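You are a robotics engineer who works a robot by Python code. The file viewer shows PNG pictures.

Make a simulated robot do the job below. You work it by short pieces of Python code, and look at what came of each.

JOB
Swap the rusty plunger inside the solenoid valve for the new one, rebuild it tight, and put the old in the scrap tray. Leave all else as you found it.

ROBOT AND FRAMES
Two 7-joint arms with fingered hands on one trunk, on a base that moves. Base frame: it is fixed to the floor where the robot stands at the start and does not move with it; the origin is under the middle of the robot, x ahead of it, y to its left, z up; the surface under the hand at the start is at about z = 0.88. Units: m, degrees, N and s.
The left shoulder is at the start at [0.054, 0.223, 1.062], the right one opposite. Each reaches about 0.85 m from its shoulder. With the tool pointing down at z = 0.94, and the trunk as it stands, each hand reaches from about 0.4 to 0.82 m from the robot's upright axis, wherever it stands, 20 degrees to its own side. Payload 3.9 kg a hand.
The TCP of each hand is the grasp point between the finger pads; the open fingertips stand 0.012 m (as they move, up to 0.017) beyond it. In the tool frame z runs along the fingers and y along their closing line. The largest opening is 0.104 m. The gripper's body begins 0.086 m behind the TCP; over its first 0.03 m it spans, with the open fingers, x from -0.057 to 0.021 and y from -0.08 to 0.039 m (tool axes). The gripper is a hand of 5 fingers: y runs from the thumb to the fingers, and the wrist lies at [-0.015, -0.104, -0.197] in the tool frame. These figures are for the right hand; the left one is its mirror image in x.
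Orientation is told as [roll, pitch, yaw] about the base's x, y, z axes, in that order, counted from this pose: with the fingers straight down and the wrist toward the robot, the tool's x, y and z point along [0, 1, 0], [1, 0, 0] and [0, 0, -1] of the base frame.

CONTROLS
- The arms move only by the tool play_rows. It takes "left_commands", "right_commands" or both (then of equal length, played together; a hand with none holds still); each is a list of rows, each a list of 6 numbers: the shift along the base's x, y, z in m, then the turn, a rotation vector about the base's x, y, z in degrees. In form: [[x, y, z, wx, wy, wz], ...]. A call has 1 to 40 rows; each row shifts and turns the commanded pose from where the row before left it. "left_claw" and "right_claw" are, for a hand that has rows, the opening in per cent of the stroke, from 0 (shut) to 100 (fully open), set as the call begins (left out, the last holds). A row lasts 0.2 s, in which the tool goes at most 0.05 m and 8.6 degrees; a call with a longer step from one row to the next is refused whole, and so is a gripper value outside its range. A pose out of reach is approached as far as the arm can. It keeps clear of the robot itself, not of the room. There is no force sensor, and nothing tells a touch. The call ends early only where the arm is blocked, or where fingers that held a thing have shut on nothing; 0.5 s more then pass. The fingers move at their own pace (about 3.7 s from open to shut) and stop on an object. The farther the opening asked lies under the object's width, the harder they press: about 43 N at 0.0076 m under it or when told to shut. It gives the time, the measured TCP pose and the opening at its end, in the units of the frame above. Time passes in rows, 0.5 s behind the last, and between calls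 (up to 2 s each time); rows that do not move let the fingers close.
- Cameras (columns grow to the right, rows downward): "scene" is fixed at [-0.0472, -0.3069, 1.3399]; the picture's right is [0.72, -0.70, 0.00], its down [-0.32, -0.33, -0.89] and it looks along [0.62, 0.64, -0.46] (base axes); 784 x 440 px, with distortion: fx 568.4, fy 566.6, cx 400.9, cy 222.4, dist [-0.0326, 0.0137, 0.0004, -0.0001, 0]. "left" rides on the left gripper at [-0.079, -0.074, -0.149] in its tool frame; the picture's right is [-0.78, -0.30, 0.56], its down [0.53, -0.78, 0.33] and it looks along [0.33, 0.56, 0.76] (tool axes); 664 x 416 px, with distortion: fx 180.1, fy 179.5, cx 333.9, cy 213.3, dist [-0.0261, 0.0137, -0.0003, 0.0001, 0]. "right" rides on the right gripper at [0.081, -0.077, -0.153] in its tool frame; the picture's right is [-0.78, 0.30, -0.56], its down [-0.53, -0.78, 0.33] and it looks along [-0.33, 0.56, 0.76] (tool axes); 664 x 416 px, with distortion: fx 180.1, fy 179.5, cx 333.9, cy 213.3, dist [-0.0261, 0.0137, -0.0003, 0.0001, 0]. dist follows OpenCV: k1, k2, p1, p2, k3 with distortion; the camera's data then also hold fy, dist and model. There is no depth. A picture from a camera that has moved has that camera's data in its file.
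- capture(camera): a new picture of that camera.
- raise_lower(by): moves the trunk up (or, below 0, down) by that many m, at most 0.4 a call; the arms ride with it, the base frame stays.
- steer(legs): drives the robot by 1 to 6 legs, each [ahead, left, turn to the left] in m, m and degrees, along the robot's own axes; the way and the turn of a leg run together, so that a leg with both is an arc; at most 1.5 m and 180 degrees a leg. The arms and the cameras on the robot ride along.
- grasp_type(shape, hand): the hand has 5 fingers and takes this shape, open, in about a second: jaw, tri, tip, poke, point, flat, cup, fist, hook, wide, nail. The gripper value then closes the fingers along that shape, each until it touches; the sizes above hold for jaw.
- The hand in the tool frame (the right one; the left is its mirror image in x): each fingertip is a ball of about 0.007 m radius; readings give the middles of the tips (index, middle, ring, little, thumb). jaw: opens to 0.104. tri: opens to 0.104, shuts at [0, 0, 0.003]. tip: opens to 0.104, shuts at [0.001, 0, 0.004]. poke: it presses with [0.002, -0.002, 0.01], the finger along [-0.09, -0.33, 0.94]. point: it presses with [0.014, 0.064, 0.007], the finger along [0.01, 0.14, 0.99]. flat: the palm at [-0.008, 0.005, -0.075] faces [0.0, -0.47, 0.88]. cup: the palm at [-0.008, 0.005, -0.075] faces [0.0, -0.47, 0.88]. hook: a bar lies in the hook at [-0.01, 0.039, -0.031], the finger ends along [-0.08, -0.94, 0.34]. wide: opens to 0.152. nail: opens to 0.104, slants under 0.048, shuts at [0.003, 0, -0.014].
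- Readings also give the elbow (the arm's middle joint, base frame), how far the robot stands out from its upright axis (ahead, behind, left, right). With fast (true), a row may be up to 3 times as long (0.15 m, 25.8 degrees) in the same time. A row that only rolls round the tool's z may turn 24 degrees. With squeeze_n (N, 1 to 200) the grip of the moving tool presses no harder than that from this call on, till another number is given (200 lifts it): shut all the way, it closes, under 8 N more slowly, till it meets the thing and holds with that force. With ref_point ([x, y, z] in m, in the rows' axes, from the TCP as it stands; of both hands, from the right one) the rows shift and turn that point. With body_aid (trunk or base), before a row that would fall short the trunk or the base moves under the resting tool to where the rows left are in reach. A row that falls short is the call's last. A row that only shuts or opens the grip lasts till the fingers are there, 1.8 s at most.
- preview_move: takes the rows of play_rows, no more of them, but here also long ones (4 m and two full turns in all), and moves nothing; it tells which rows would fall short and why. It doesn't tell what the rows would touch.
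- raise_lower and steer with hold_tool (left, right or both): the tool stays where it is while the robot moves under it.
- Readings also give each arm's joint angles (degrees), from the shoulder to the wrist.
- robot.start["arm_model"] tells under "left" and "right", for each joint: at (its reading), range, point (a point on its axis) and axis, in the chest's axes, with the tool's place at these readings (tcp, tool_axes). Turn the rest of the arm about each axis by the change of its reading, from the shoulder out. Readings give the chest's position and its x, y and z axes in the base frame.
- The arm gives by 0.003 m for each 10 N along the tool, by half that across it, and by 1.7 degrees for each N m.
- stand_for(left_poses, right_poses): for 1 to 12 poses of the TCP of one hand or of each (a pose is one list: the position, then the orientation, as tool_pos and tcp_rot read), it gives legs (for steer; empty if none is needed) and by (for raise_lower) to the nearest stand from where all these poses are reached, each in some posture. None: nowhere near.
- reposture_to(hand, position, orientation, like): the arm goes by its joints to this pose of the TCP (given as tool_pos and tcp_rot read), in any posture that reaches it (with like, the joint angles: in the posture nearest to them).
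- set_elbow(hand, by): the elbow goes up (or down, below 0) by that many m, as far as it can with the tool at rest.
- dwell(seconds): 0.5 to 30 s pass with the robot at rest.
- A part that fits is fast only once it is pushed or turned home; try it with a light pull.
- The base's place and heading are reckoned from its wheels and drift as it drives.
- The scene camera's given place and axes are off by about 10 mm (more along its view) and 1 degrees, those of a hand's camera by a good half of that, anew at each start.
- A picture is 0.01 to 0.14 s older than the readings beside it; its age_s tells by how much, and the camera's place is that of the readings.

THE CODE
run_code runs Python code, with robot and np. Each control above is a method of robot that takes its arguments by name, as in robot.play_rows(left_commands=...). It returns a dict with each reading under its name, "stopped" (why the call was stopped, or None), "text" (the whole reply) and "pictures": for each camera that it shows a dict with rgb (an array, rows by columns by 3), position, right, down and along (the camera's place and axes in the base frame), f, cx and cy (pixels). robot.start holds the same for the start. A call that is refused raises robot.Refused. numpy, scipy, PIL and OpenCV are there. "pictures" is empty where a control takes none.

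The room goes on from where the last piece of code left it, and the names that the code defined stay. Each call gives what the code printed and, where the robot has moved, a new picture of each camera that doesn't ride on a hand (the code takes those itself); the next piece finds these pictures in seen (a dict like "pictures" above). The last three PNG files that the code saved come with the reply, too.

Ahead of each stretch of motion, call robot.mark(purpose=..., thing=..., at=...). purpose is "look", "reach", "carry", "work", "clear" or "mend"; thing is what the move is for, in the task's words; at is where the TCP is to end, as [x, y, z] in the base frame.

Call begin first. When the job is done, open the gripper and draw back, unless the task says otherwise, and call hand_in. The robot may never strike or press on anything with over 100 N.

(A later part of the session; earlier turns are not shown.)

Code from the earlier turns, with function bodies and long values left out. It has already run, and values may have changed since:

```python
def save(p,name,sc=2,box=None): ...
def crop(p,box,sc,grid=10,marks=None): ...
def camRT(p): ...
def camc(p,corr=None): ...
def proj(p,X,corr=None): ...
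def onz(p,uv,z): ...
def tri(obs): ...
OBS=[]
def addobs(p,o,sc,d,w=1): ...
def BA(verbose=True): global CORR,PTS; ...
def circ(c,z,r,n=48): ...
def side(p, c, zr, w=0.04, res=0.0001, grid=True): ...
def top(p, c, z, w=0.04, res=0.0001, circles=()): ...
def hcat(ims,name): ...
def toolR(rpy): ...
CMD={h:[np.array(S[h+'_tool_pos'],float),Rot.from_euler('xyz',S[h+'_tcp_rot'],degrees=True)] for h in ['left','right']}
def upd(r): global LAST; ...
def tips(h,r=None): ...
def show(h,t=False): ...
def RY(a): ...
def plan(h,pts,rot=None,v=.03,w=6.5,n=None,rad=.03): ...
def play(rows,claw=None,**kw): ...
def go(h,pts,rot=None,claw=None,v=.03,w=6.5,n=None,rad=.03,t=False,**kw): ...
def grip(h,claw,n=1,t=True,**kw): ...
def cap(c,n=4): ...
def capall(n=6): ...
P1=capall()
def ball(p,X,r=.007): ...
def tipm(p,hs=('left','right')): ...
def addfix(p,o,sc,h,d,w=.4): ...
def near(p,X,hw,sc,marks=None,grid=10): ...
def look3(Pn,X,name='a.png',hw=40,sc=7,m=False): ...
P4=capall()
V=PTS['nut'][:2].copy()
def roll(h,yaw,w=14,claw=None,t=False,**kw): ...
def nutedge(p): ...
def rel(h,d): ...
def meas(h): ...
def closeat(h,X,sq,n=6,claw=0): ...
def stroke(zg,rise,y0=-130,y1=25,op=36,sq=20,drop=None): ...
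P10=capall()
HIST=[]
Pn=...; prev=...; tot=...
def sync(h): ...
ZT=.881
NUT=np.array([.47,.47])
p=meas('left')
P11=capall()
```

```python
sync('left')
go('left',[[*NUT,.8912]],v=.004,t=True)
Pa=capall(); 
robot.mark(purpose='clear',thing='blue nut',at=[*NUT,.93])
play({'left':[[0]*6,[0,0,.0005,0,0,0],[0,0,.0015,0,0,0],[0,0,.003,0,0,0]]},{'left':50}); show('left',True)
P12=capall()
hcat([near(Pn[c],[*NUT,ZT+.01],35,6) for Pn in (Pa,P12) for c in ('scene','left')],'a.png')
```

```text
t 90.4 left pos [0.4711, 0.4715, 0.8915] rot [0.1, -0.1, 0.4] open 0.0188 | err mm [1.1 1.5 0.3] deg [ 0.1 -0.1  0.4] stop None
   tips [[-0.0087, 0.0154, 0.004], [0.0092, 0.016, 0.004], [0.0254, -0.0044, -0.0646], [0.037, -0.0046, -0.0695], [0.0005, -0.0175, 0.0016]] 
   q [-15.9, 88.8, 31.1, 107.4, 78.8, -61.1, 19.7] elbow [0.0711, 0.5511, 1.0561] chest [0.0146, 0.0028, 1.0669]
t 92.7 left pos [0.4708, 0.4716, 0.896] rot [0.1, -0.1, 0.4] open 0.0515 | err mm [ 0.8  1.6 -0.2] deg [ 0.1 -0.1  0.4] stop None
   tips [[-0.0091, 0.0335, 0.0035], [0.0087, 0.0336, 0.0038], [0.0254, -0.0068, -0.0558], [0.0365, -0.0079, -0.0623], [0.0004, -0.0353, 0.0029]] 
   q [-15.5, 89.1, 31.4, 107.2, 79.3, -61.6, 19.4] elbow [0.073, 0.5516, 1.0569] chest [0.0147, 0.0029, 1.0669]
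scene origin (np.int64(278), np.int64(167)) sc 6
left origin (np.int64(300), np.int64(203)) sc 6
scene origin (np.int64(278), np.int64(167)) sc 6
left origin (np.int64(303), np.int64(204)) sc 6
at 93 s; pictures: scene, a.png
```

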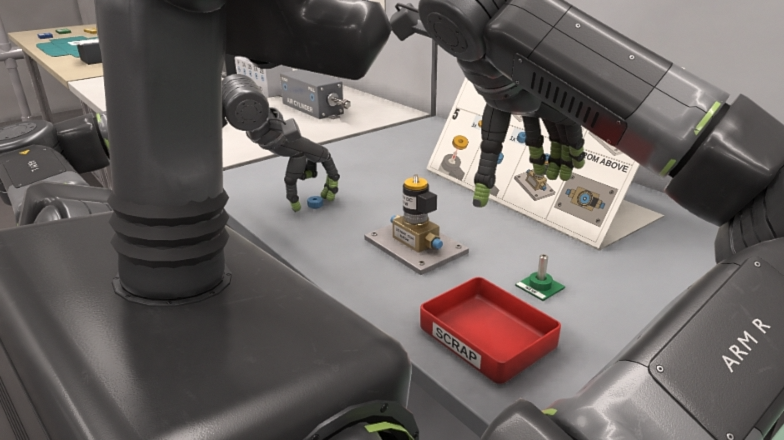

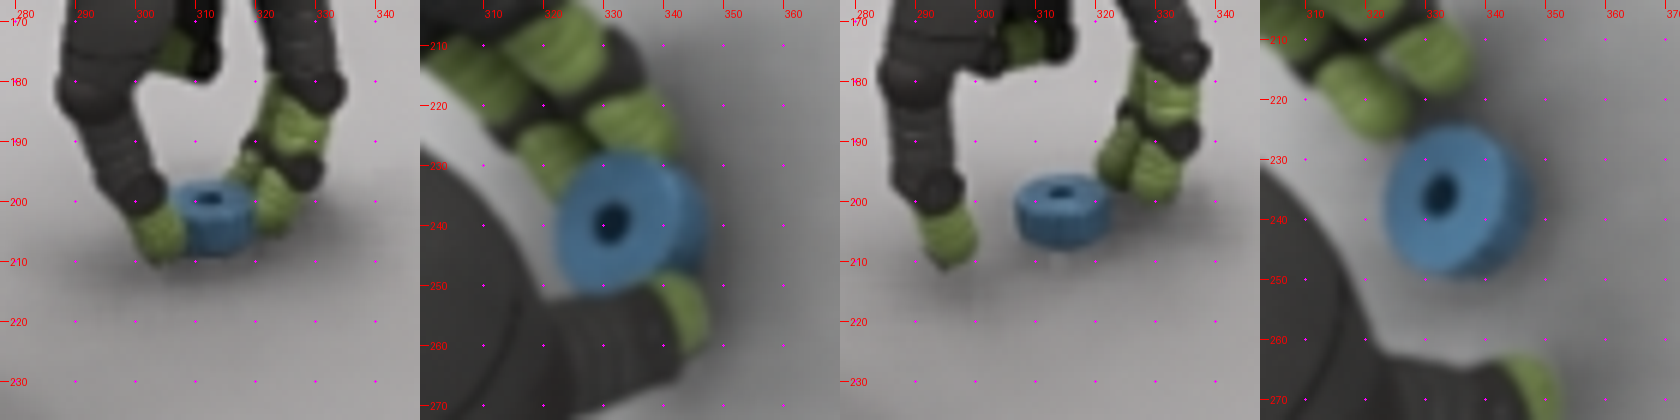

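```python
addobs(P12['scene'],(278,167),6,dict(nutT=(1061-840,193))); addobs(P12['left'],(303,204),6,dict(nutT=(1441-1260,195)))
BA(False); V=PTS['nut'][:2].copy(); print(V,PTS['nutT'])
sync('left')
robot.mark(purpose='reach',thing='coil with its washer',at=[V[0],V[1],.977])
p=meas('left')
go('left',[[p[0],p[1],.97],[V[0]-.01,V[1]+.08,1.04],[*V,1.04],[*V,.978]],rot=-5,claw=52,v=.03,rad=.02,t=True)
P13=capall(); look3(P13,[*V,.975])
```

```text
[0.5038 0.2444] [0.4744 0.4731 0.8946]
t 96.1 left pos [0.5027, 0.2429, 0.9782] rot [-0.1, 0.2, -4.7] open 0.0545 | err mm [-1.1 -1.5  0.2] deg [-0.1  0.2  0.3] stop None
   tips [[-0.008, 0.0345, 0.0041], [0.0089, 0.0338, 0.0035], [0.0254, -0.0068, -0.0558], [0.0365, -0.0079, -0.0623], [0.0004, -0.0353, 0.0029]] 
   q [-25.4, 127.6, 43.0, 116.7, 87.9, -54.1, 55.9] elbow [0.1879, 0.4724, 1.2271] chest [0.0172, 0.0019, 1.0662]
scene origin (np.int64(375), np.int64(152)) sc 7
left origin (np.int64(293), np.int64(199)) sc 7
right origin (np.int64(133), np.int64(96)) sc 7
at 96 s; pictures: scene, a.png
```

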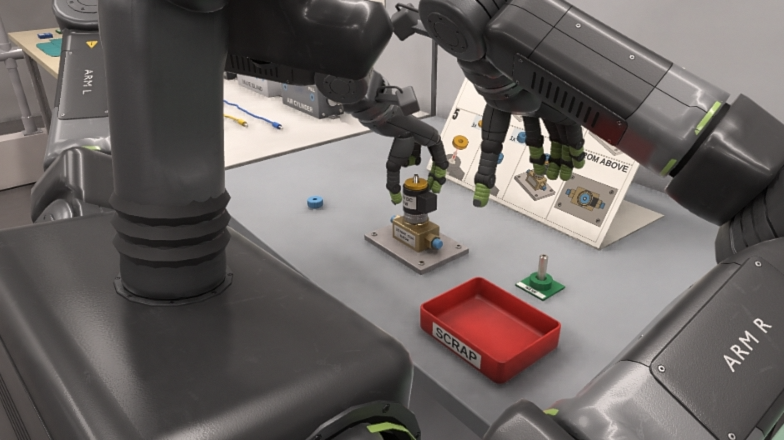

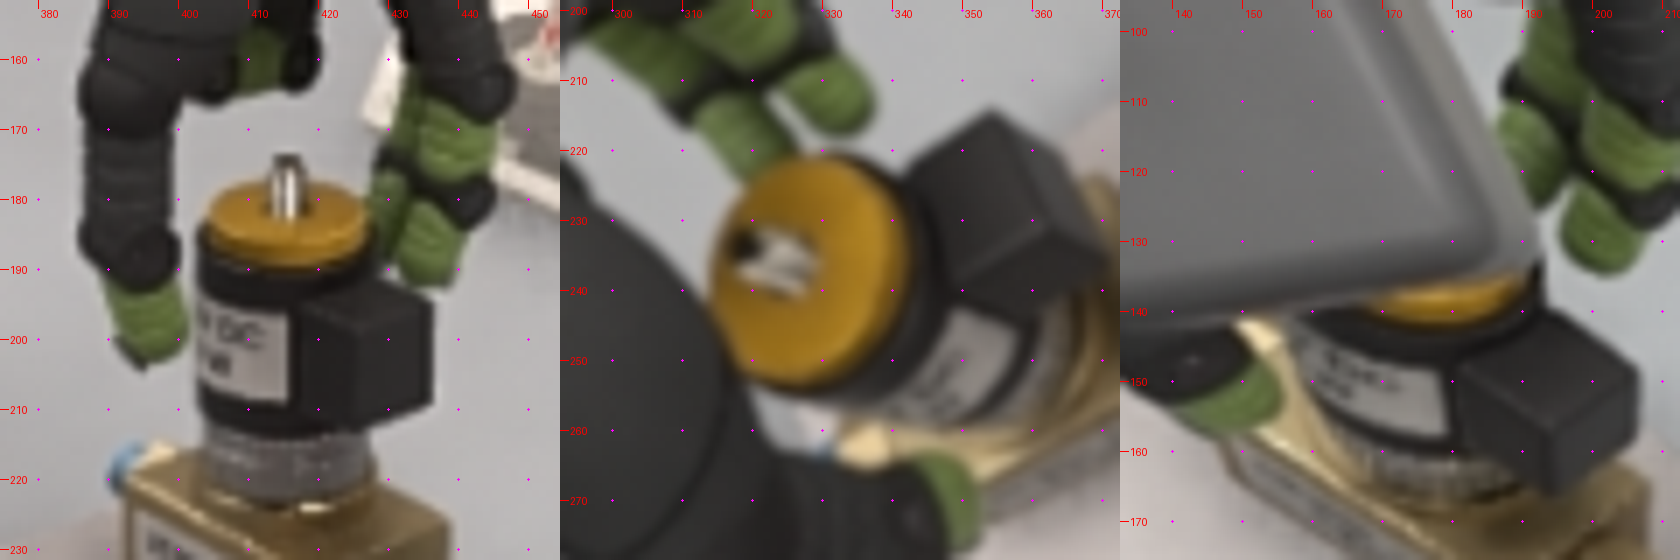

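```python
sync('left')
closeat('left',[*V,.978],10,n=7); show('left',True)
P14=capall(); COILGRIP=meas('left')
robot.mark(purpose='carry',thing='coil with its washer',at=[.47,.39,.914])
go('left',[rel('left',[0,0,.014])],v=.005,t=True)
P15=capall()
hcat([near(Pn[c],[*V,.975],40,5) for Pn in (P14,P15) for c in ('scene','left')],'a.png')
```

```text
t 98.0 left pos [0.504, 0.2444, 0.9786] rot [-0.1, 0.1, -4.7] open 0.0298 | err mm [ 0.2 -0.   0.6] deg [-0.1  0.1  0.3] stop None
t 98.0 left pos [0.504, 0.2444, 0.9786] rot [-0.1, 0.1, -4.7] open 0.0298 | err mm [ 0.2 -0.   0.6] deg [-0.1  0.1  0.3] stop None
   tips [[-0.0089, 0.0219, 0.0047], [0.0091, 0.021, 0.0033], [0.0236, -0.0074, -0.0616], [0.0361, -0.0086, -0.0669], [0.0004, -0.0269, 0.0033]] 
   q [-25.5, 127.5, 42.9, 116.2, 88.0, -54.0, 55.3] elbow [0.1839, 0.4735, 1.2278] chest [0.0173, 0.0019, 1.0662]
t 99.3 left pos [0.5044, 0.2454, 0.9918] rot [-0.1, 0.1, -4.8] open 0.0298 | err mm [ 0.6  1.  -0.2] deg [-0.1  0.1  0.2] stop None
   tips [[-0.0085, 0.0226, 0.0047], [0.0091, 0.021, 0.0033], [0.0257, -0.0046, -0.067], [0.0372, -0.0058, -0.07], [-0.0005, -0.0246, 0.0032]] 
   q [-24.2, 127.7, 43.6, 115.1, 90.5, -55.2, 53.3] elbow [0.1823, 0.4744, 1.2329] chest [0.0174, 0.0018, 1.0662]
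scene origin (np.int64(375), np.int64(152)) sc 5
left origin (np.int64(296), np.int64(200)) sc 5
scene origin (np.int64(375), np.int64(152)) sc 5
left origin (np.int64(303), np.int64(201)) sc 5
at 99 s; pictures: scene, a.png
```

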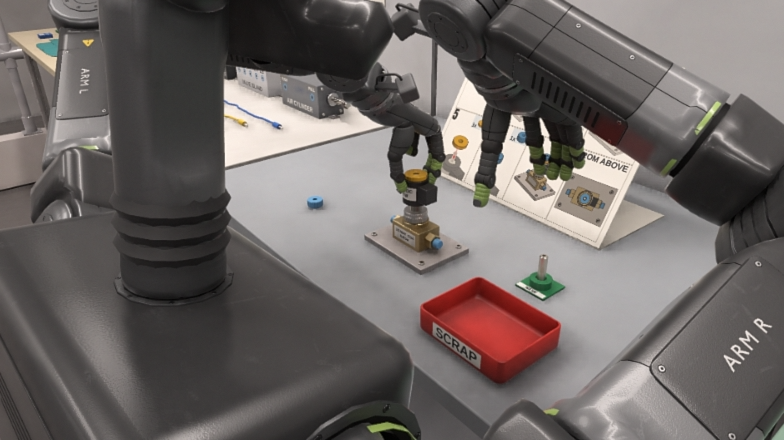

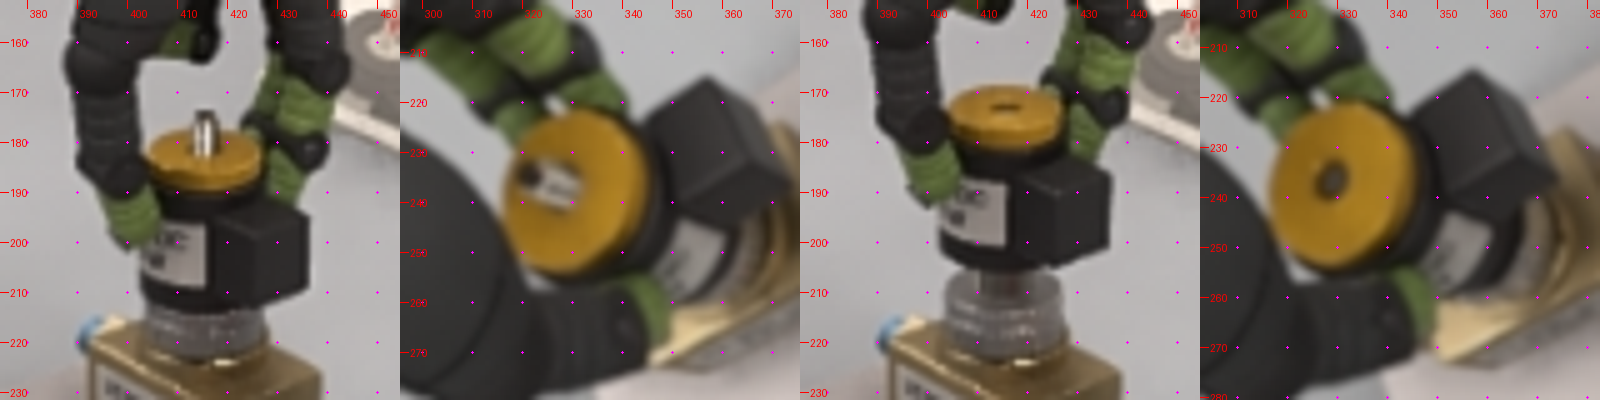

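```python
COIL=np.array([.485,.385])
robot.mark(purpose='carry',thing='coil with its washer',at=[*COIL,.914])
p=CMD['left'][0]
go('left',[[p[0],p[1],1.075],[*COIL,1.06],[*COIL,.921]],v=.016,rad=.03,t=True)
P16=capall()
hcat([near(P16[c],[*COIL,.915],40,7) for c in ('scene','left')],'a.png')
hcat([side(P16['scene'],V,(.91,1.02),.03),side(P16['right'],V,(.91,1.02),.03),side(P16['scene'],COIL,(.86,.97),.03)],'c.png')
```

```text
t 104.5 left pos [0.4859, 0.3854, 0.9225] rot [-0.1, 0.2, -4.7] open 0.0292 | err mm [0.9 0.4 1.5] deg [-0.1  0.2  0.3] stop None
   tips [[-0.0087, 0.0219, 0.0052], [0.0091, 0.021, 0.0033], [0.0257, -0.0046, -0.067], [0.0372, -0.0058, -0.07], [-0.0005, -0.0246, 0.0032]] 
   q [-24.2, 102.1, 37.1, 113.1, 82.7, -56.4, 30.8] elbow [0.1084, 0.5399, 1.1187] chest [0.0157, 0.0019, 1.0673]
scene origin (np.int64(309), np.int64(162)) sc 7
left origin (np.int64(297), np.int64(200)) sc 7
at 104 s; pictures: scene, a.png, c.png
```

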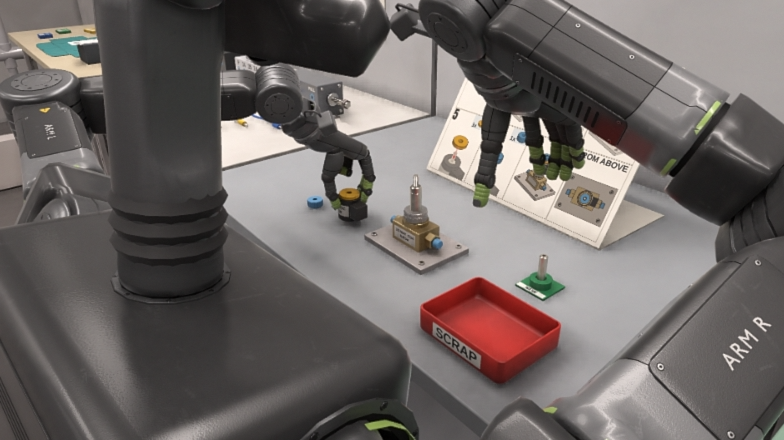

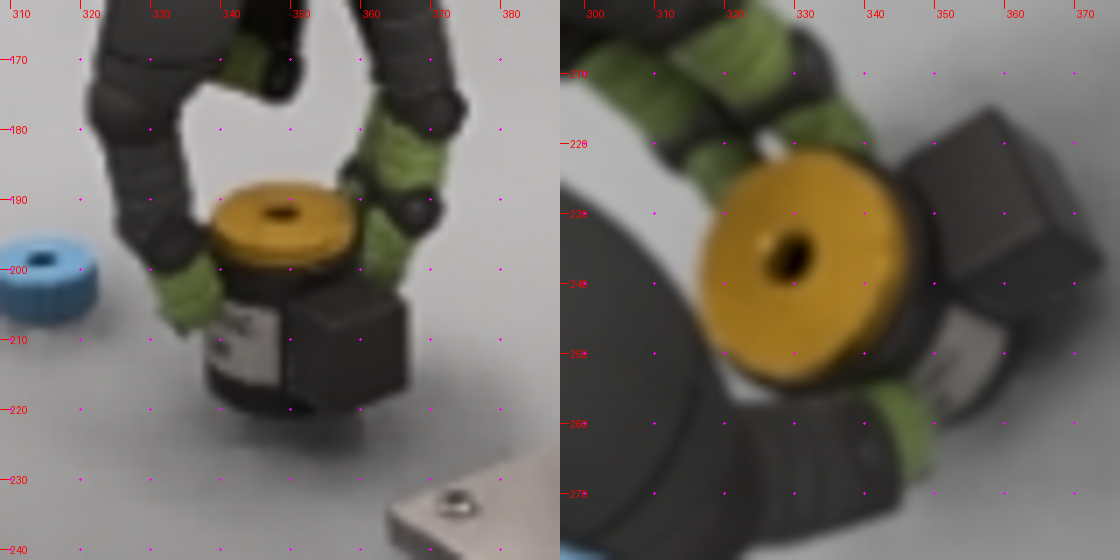

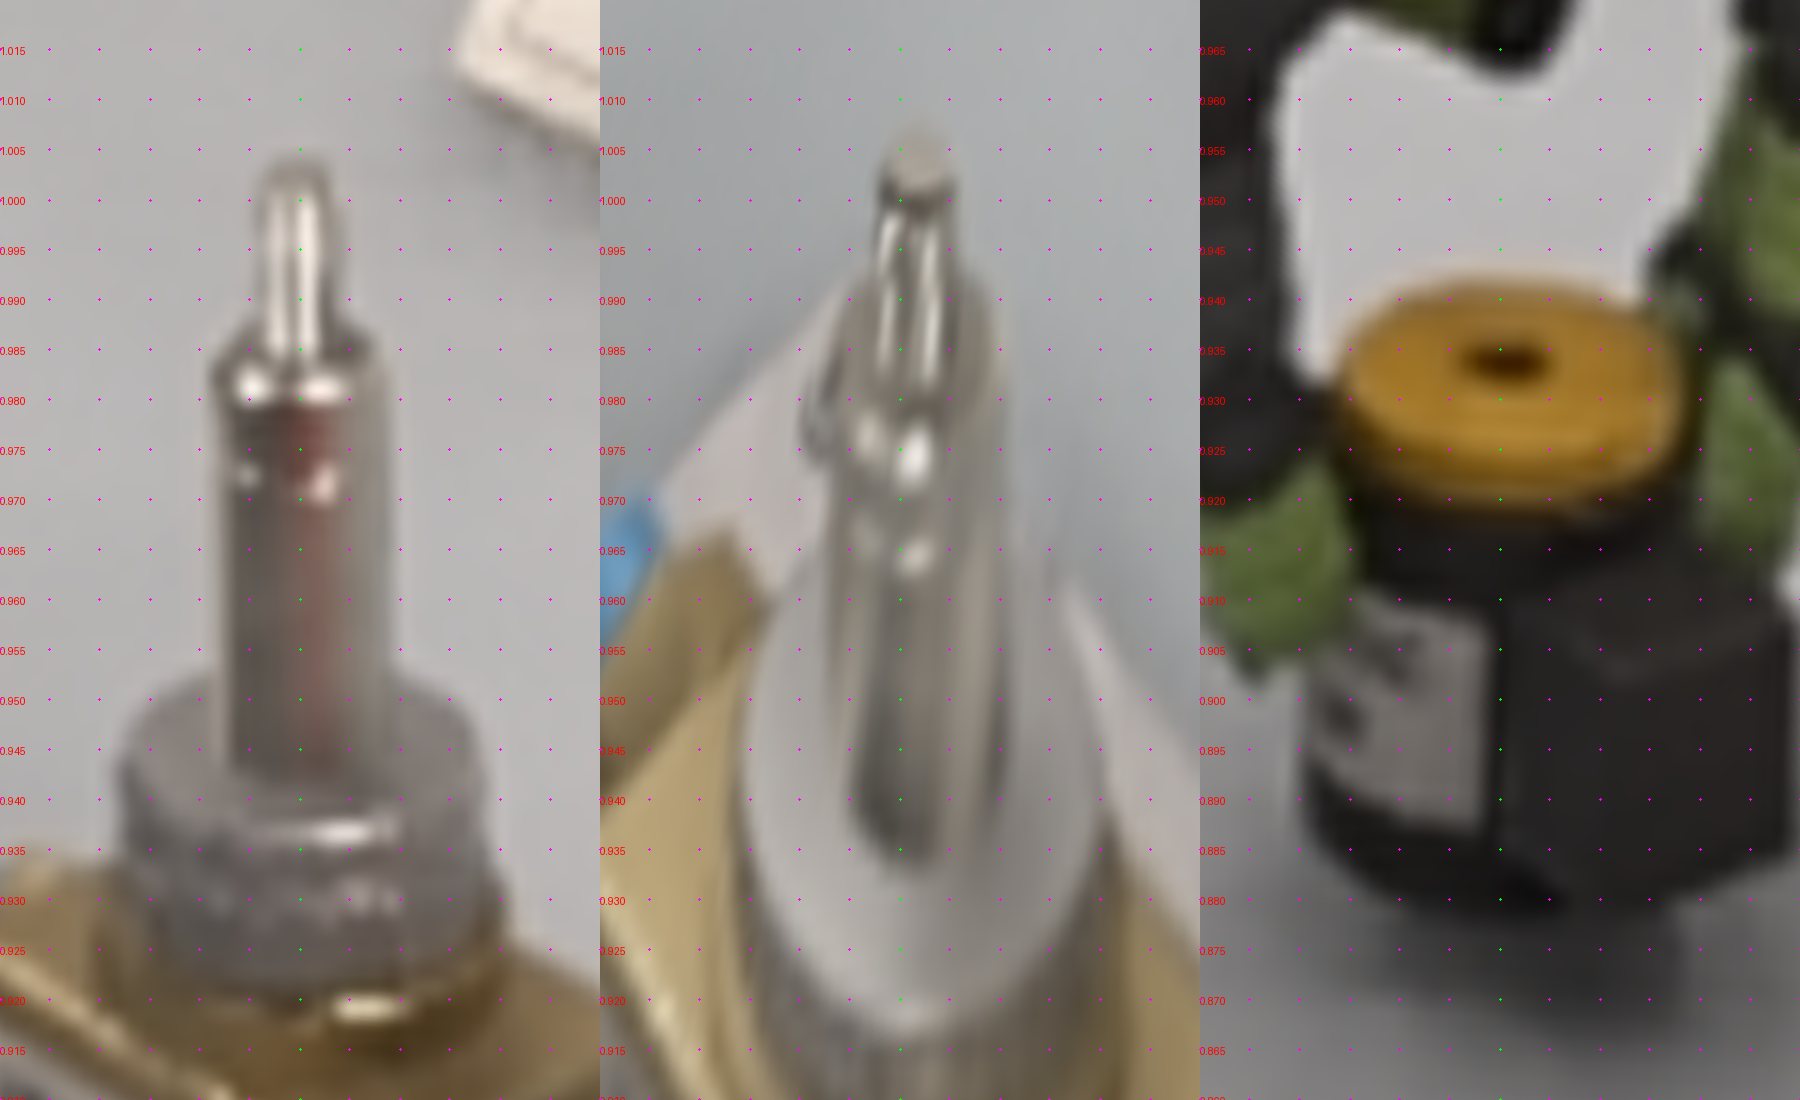

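```python
sync('left')
go('left',[rel('left',[0,0,-.008])],v=.003,t=True,claw=0,squeeze_n=6)
Pa=capall()
robot.mark(purpose='clear',thing='coil with its washer',at=[*COIL,.96])
grip('left',54)
P17=capall()
hcat([near(Pn[c],[*COIL,.915],35,6) for Pn in (Pa,P17) for c in ('scene','left')],'a.png')
```

```text
t 105.6 left pos [0.4865, 0.385, 0.9139] rot [0.0, 0.1, -4.7] open 0.0309 | err mm [ 0.6 -0.4 -0.6] deg [0.  0.1 0.3] stop None
   tips [[-0.0086, 0.0228, 0.0045], [0.0091, 0.021, 0.0033], [0.0257, -0.0046, -0.067], [0.0372, -0.0058, -0.07], [-0.0011, -0.0264, 0.0037]] 
   q [-24.8, 101.8, 36.4, 113.3, 81.7, -55.4, 31.2] elbow [0.1101, 0.5408, 1.1225] chest [0.0156, 0.0018, 1.0673]
t 107.4 left pos [0.4867, 0.3851, 0.914] rot [-0.1, 0.1, -4.7] open 0.0562 | err mm [ 0.8 -0.3 -0.5] deg [-0.1  0.1  0.3] stop None
   tips [[-0.0089, 0.0352, 0.0044], [0.0084, 0.0349, 0.0038], [0.0254, -0.0069, -0.0564], [0.0358, -0.0082, -0.0619], [0.0004, -0.0353, 0.0028]] 
   q [-24.9, 101.8, 36.4, 113.2, 81.8, -55.4, 31.1] elbow [0.1101, 0.5408, 1.1225] chest [0.0155, 0.0017, 1.0673]
scene origin (np.int64(314), np.int64(167)) sc 6
left origin (np.int64(298), np.int64(202)) sc 6
scene origin (np.int64(314), np.int64(167)) sc 6
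left origin (np.int64(298), np.int64(203)) sc 6
at 107 s; pictures: scene, a.png
```

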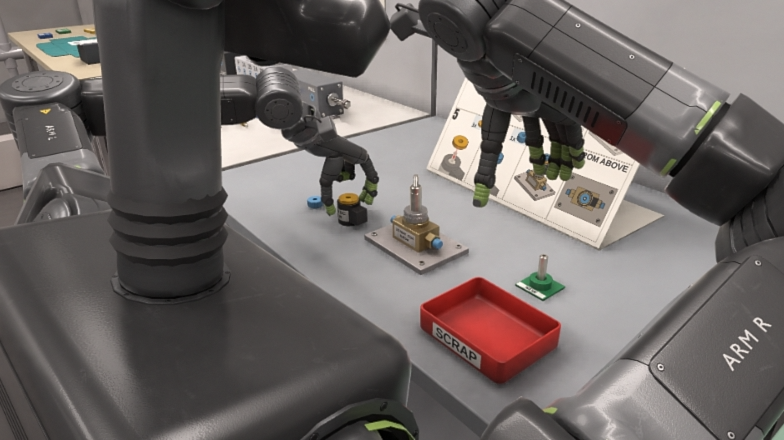

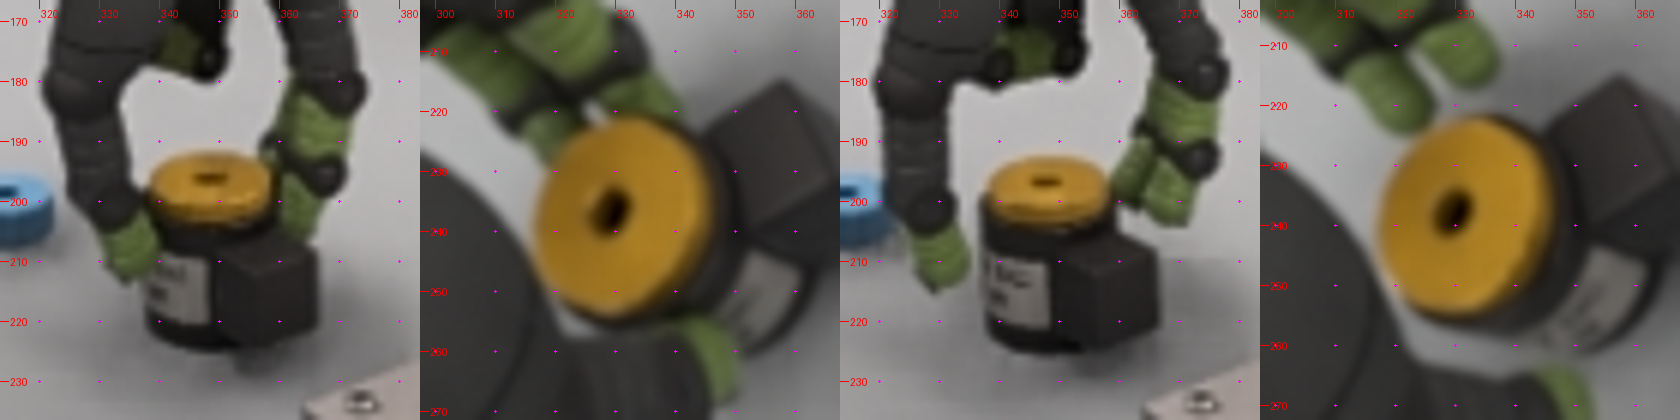

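```python
addobs(P17['scene'],(314,167),6,dict(washT=(1046-840,182))); addobs(P17['left'],(298,203),6,dict(washT=(1454-1260,213)))
print(tri([(o[0],o[2]) for o in OBS if o[1]=='washT']))
COILREL=meas('left')
def tubem(p,c,z0): # z0: collar bottom
    return [proj(p,circ(c,z0+z,r)) for z,r in [(0,.018),(.015,.018),(.015,.0085),(.055,.0085),(.055,.004),(.073,.004)]]
ims=[]
for Pn in (P11,P4,P1):
    t=np.array(Pn['scene']['read']['left_tool_pos']); ims.append(near(Pn['scene'],t+[0,0,.04],50,5,tubem(Pn['scene'],t,t[2]-.0125)))
hcat(ims,'a.png')
t=np.array(P1['left']['read']['right_tool_pos']); near(P1['left'],t+[0,0,.04],80,5,tubem(P1['left'],t,t[2]-.0125)).save('b.png')
```

```text
[0.4809 0.3831 0.9264]
scene origin (np.int64(261), np.int64(126)) sc 5
scene origin (np.int64(367), np.int64(97)) sc 5
scene origin (np.int64(370), np.int64(62)) sc 5
left origin (np.int64(187), np.int64(27)) sc 5
at 107 s; pictures: a.png, b.png
```

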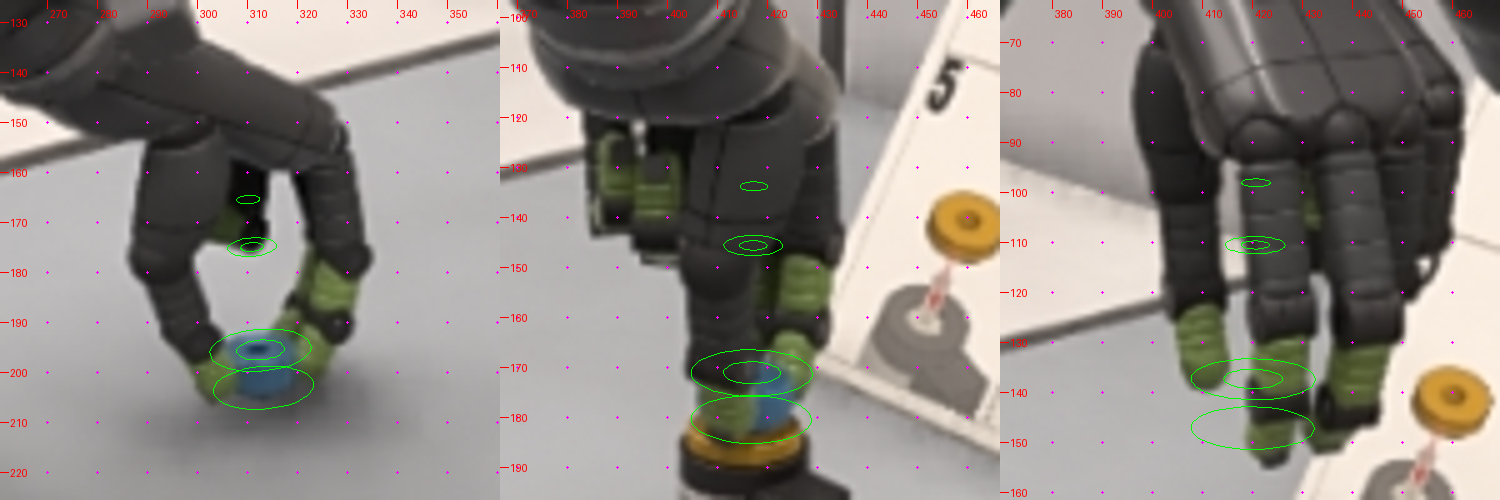

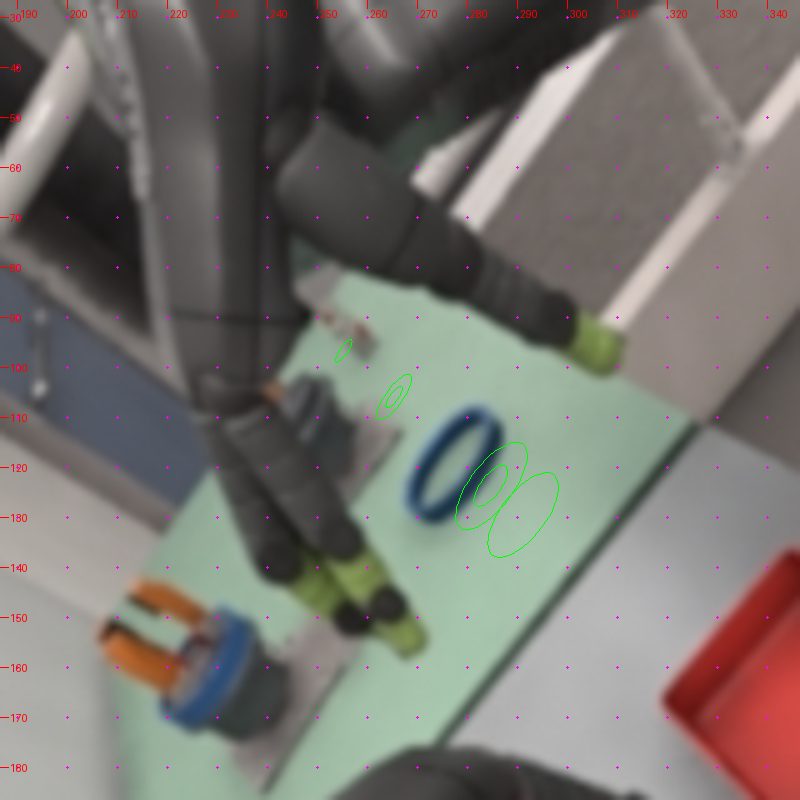

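```python
sync('left')
robot.mark(purpose='reach',thing='knurled collar of the plunger tube',at=[*V,.943])
p=meas('left')
go('left',[[p[0],p[1],.99],[V[0]-.01,V[1]+.07,1.045],[*V,1.045],[*V,.96]],rot=-130,claw=46,v=.03,w=8,rad=.025,t=True)
P18=capall(); look3(P18,[*V,.955])
```

```text
t 111.5 left pos [0.5029, 0.2456, 0.961] rot [0.1, 0.0, -129.5] open 0.0482 | err mm [-0.9  1.2  1. ] deg [-0.1 -0.1  0.5] stop None
   tips [[-0.0088, 0.0307, 0.0044], [0.009, 0.0312, 0.0047], [0.0245, -0.0076, -0.0551], [0.0358, -0.0082, -0.0619], [0.0004, -0.0324, 0.0023]] 
   q [-56.4, 139.8, 63.3, 69.0, 146.8, -97.4, -103.9] elbow [0.2969, 0.4207, 1.1667] chest [0.0159, 0.0019, 1.0677]
scene origin (np.int64(375), np.int64(163)) sc 7
left origin (np.int64(296), np.int64(199)) sc 7
right origin (np.int64(135), np.int64(105)) sc 7
at 112 s; pictures: scene, a.png
```

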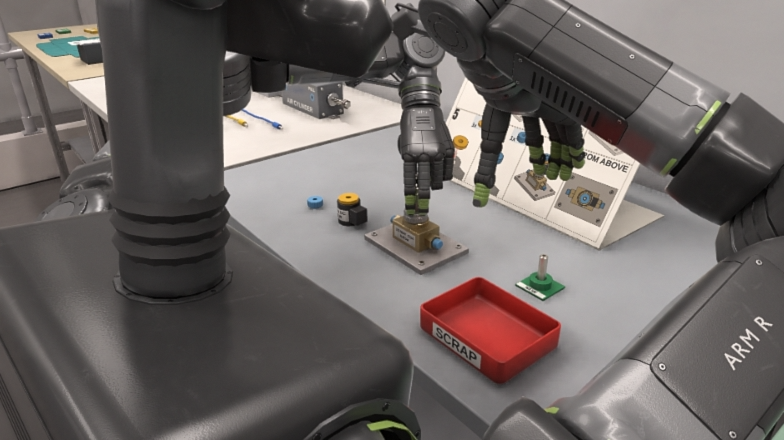

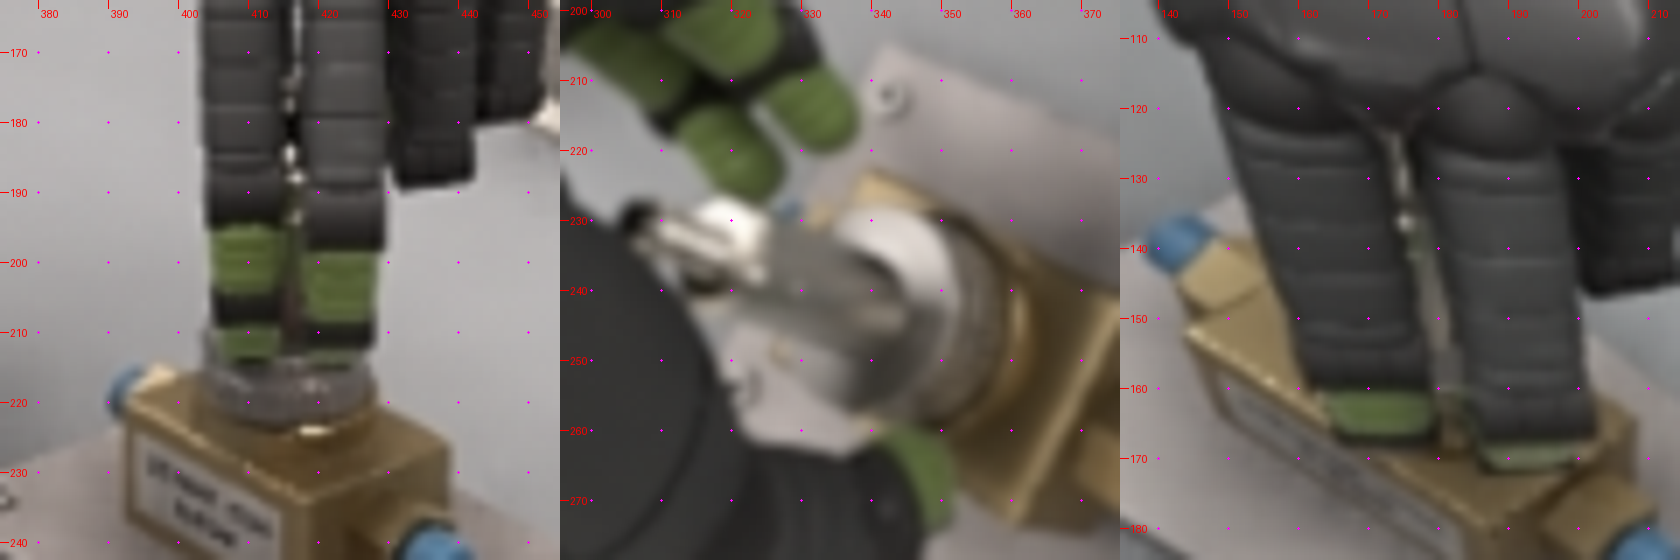

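```python
sync('left')
go('left',[[*V,.9425]],v=.008)
grip('left',0,squeeze_n=30)
P19=capall()
robot.mark(purpose='work',thing='unscrew the plunger tube',at=[*V,.944])
sync('left')
go('left',[rel('left',[0,0,.002])],rot=25,w=8,t=True)
P20=capall(); look3(P20,[*V,.945])
hcat([side(Pn['scene'],V,(.91,1.02),.03) for Pn in (P16,P19,P20)],'c.png')
```

```text
t 112.8 left pos [0.5044, 0.2433, 0.9415] rot [0.1, 0.0, -129.4] open 0.0482 | err mm [ 0.6 -1.1 -1. ] deg [-0.1 -0.1  0.6] stop None
t 114.6 left pos [0.5046, 0.2437, 0.9414] rot [0.1, 0.0, -129.5] open 0.0248 | err mm [ 0.8 -0.7 -1.1] deg [-0.1 -0.1  0.5] stop None
   tips [[-0.01, 0.0195, 0.0027], [0.0088, 0.0207, 0.0025], [0.0244, -0.0075, -0.0608], [0.0357, -0.007, -0.0665], [0.0008, -0.0212, 0.0032]] 
   q [-58.0, 139.5, 62.9, 70.1, 146.1, -95.3, -104.7] elbow [0.2961, 0.4226, 1.1586] chest [0.0162, 0.0021, 1.0677]
t 119.5 left pos [0.5058, 0.2389, 0.9436] rot [-0.7, 0.0, 25.3] open 0.0242 | err mm [ 1.2 -4.8  0.2] deg [-0.6 -0.3  0.3] stop None
   tips [[-0.0082, 0.0197, 0.0038], [0.0089, 0.0212, 0.0042], [0.0249, -0.0043, -0.0648], [0.0377, -0.0057, -0.0699], [0.0004, -0.0208, 0.0021]] 
   q [-29.3, 138.6, 40.7, 118.9, 78.9, -64.9, 97.4] elbow [0.2212, 0.4283, 1.2534] chest [0.0174, 0.0008, 1.0659]
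scene origin (np.int64(375), np.int64(169)) sc 7
left origin (np.int64(289), np.int64(200)) sc 7
right origin (np.int64(136), np.int64(109)) sc 7
at 120 s; pictures: scene, a.png, c.png
```

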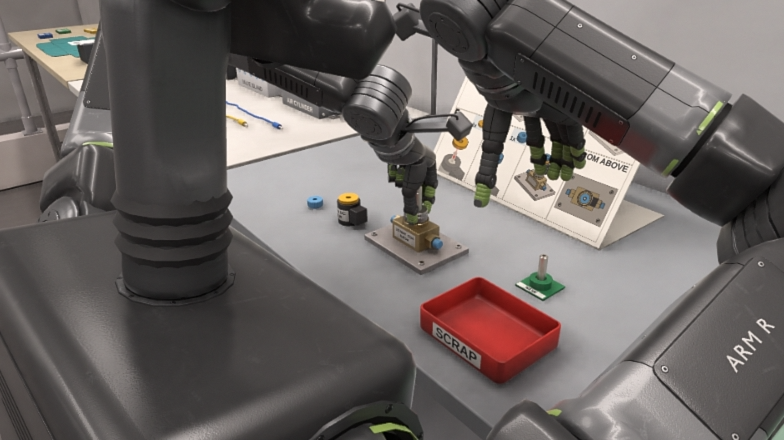

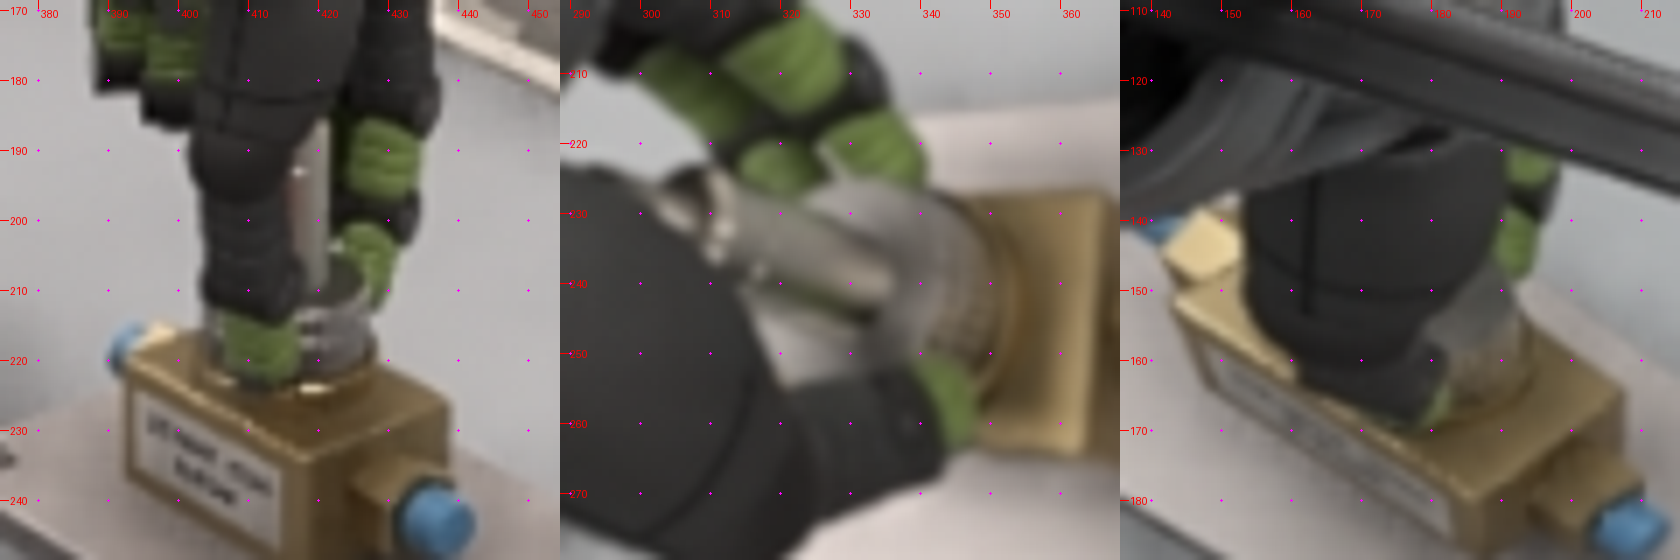

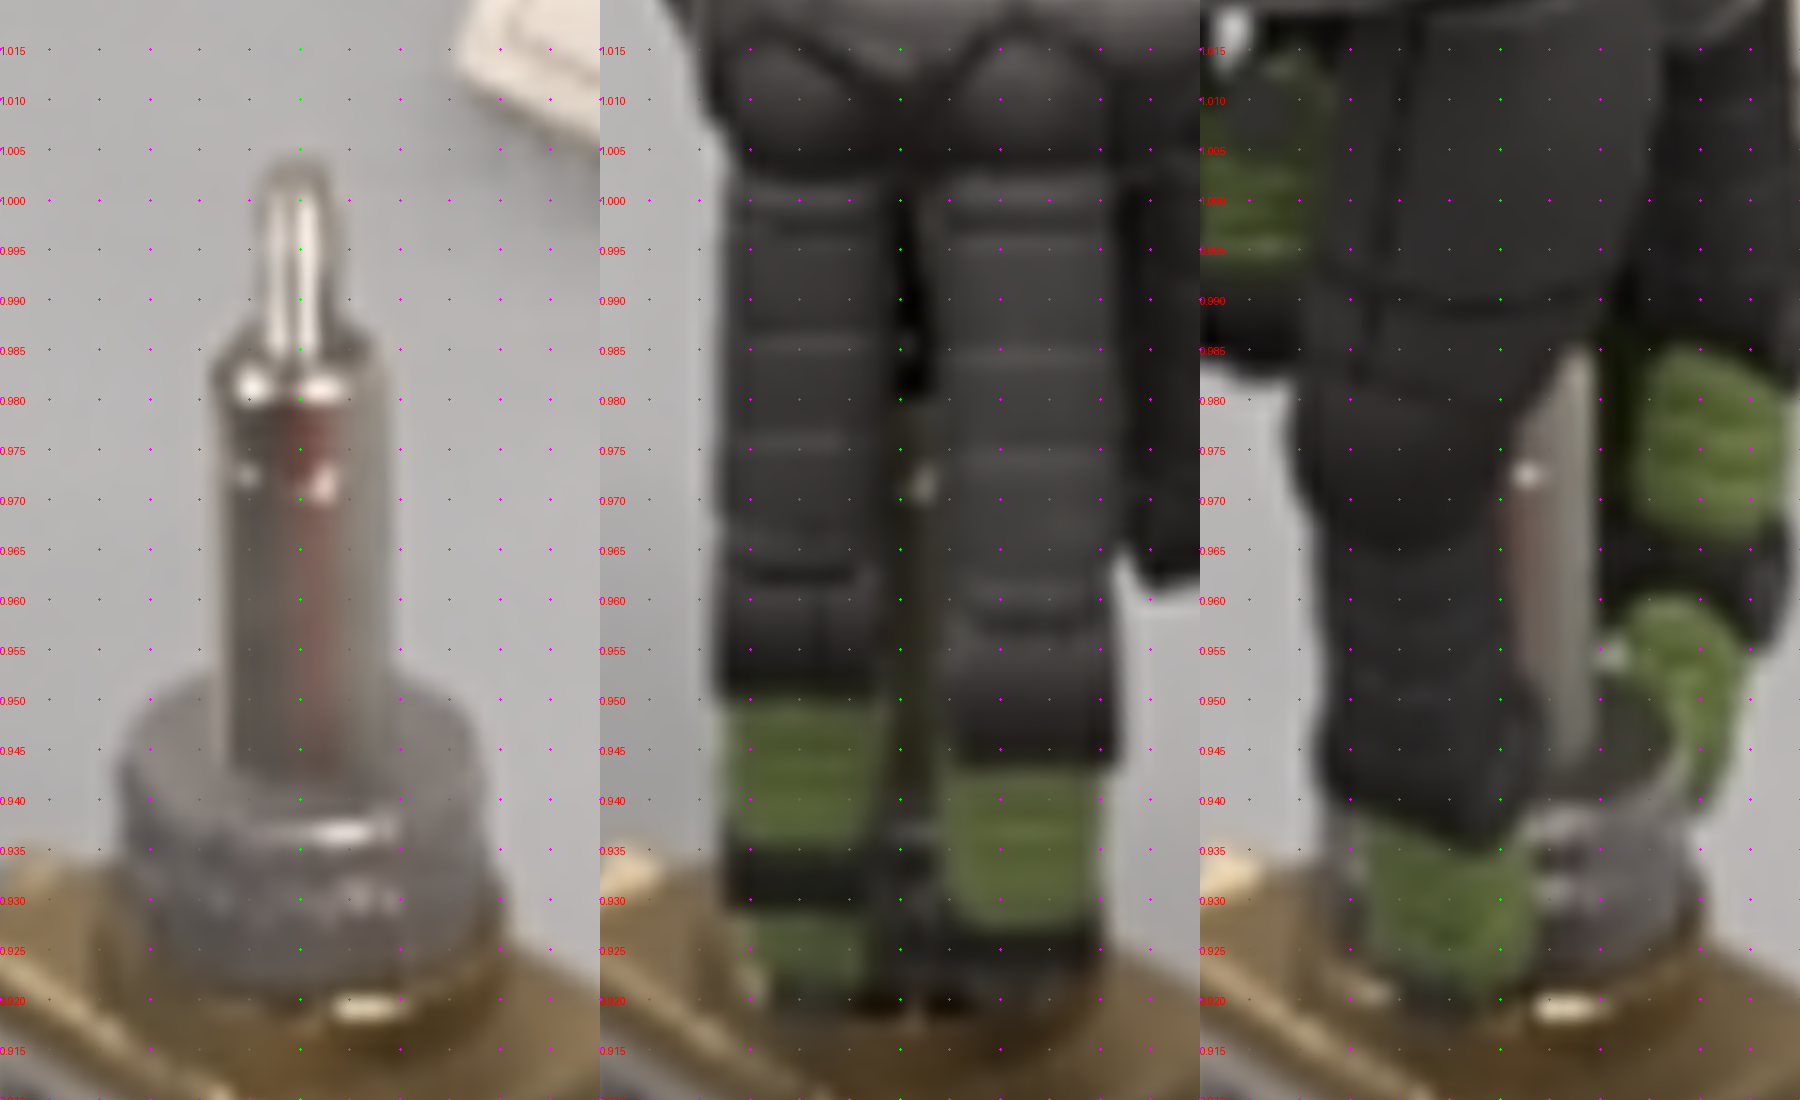

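```python
ims=[]
for Pn in (P19,P20):
    p=Pn['left']; ims.append(crop(p,(290,180,440,330),6,marks=[proj(p,PTS[k]) for k in ['A','B','C','D','cA','cB','cC','cD','b1','b2']]+tubem(p,V,.930)))
hcat(ims,'a.png')
hcat([near(Pn['scene'],[*V,.945],30,10,tipm(Pn['scene'])) for Pn in (P19,P20)],'b.png')
```

```text
scene origin (np.int64(385), np.int64(179)) sc 10
scene origin (np.int64(385), np.int64(179)) sc 10
at 120 s; pictures: a.png, b.png
```

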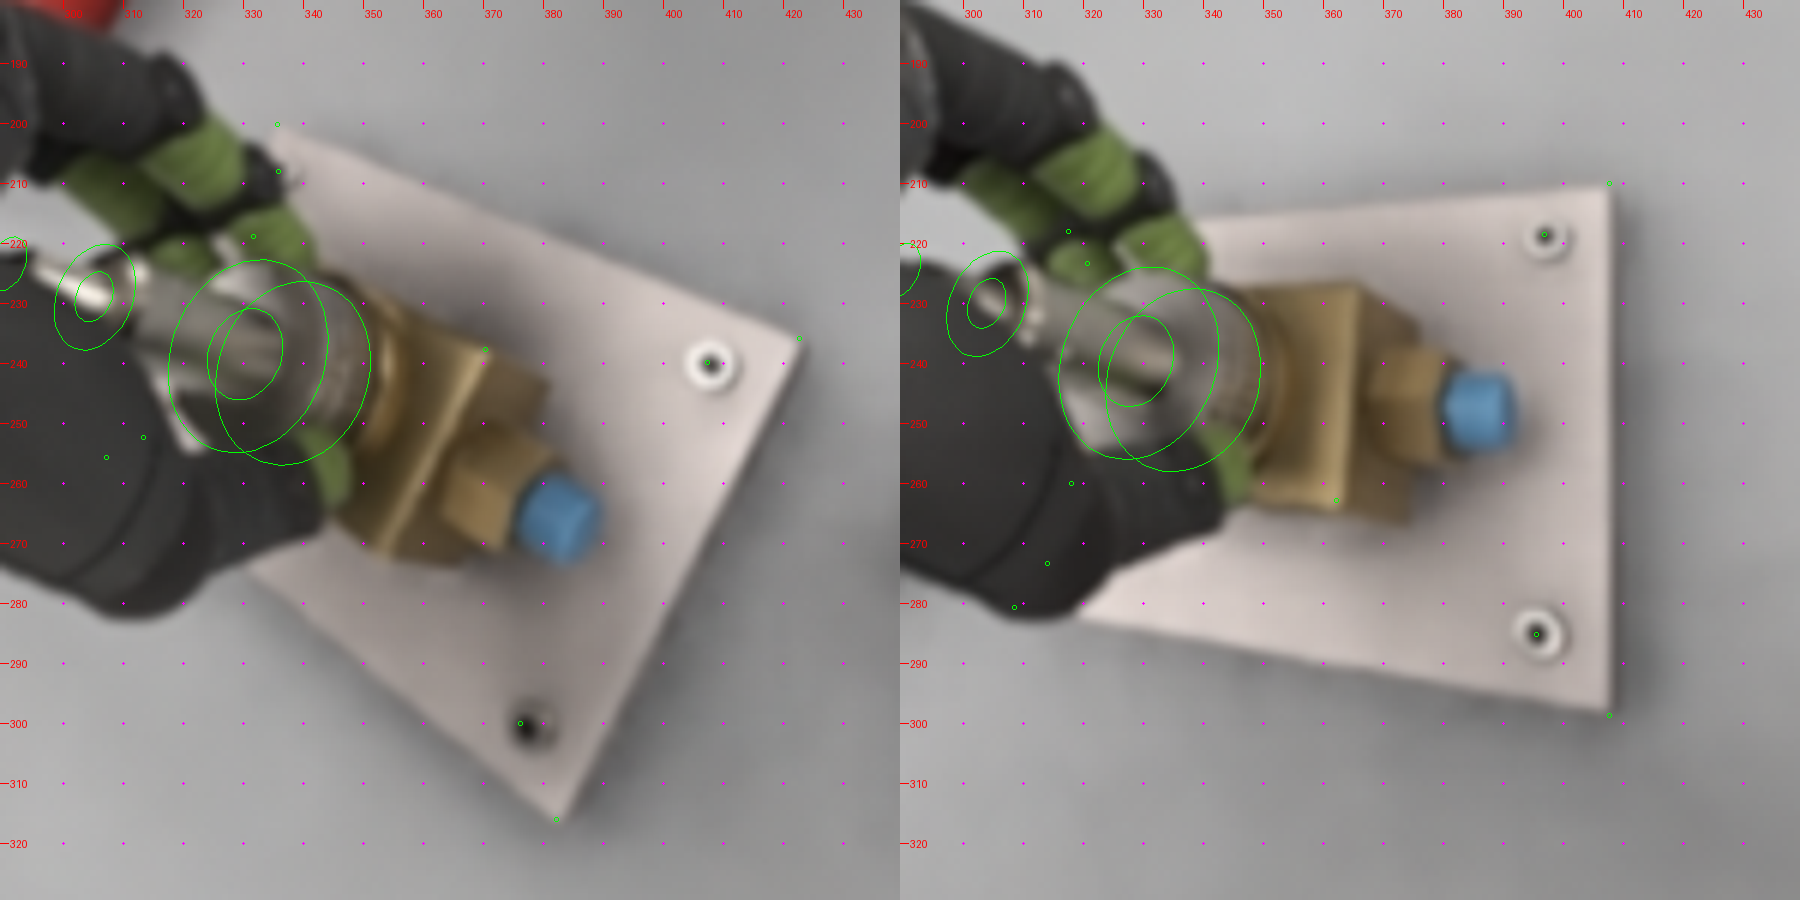

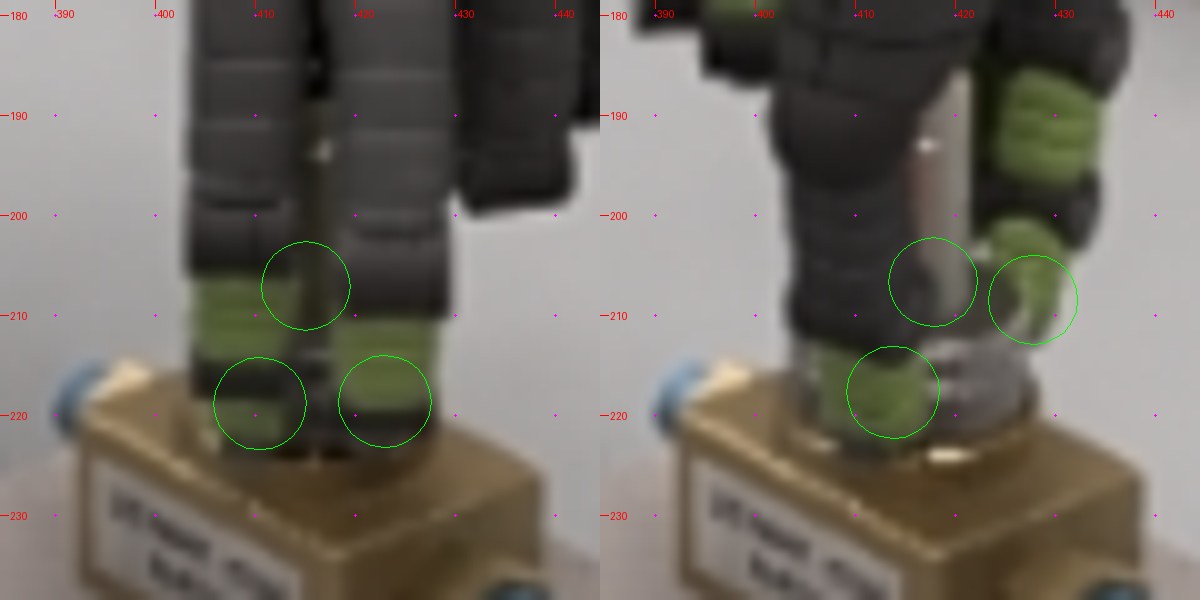

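```python
def tuberise(p):
    g=p['rgb'].astype(float).mean(2)[186:197,416:419].mean(1); i=int(np.argmax(g[1:-1]-.5*(g[:-2]+g[2:])))+1
    d=(g[i-1]-g[i+1])/(2*(g[i-1]-2*g[i]+g[i+1])); return 186+i+d
print(tuberise(P16['scene']),tuberise(P20['scene']))
ttot=155
stroke(.9432,.0035,op=43,drop=-.001); ttot+=155
P21=capall(); print(tuberise(P21['scene']))
hcat([side(Pn['scene'],V,(.91,1.0),.03) for Pn in (P16,P20,P21)],'c.png')
```

```text
187.86525096525097 193.03748231966054
t 120.6 left pos [0.5036, 0.2442, 0.9422] rot [-0.1, -0.1, 25.7] open 0.0458 | err mm [-1.   0.5 -0.2] deg [-0.  -0.1  0.7] stop None
t 123.4 left pos [0.505, 0.2421, 0.9421] rot [0.2, -0.5, -129.8] open 0.046 | err mm [ 0.4 -1.6 -0.3] deg [-0.5  0.2  0.2] stop None
t 124.9 left pos [0.5014, 0.2465, 0.9431] rot [0.1, -0.4, -129.6] open 0.0286 | err mm [-2.   0.5 -0.4] deg [-0.4  0.2  0.4] stop None
t 129.7 left pos [0.5025, 0.2405, 0.944] rot [-0.4, 0.3, 25.0] open 0.0255 | err mm [-0.9 -5.5 -3. ] deg [-0.5  0.1  0. ] stop None
   tips [[-0.0102, 0.0207, 0.0047], [0.0077, 0.0232, 0.0036], [0.0255, -0.004, -0.0662], [0.037, -0.0064, -0.071], [-0.0021, -0.0194, 0.0028]] 
   q [-30.7, 136.9, 43.3, 119.0, 78.6, -67.2, 96.2] elbow [0.2214, 0.4376, 1.2456] chest [0.0165, -0.0004, 1.068]
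193.00437828371278
at 130 s; pictures: scene, c.png
```

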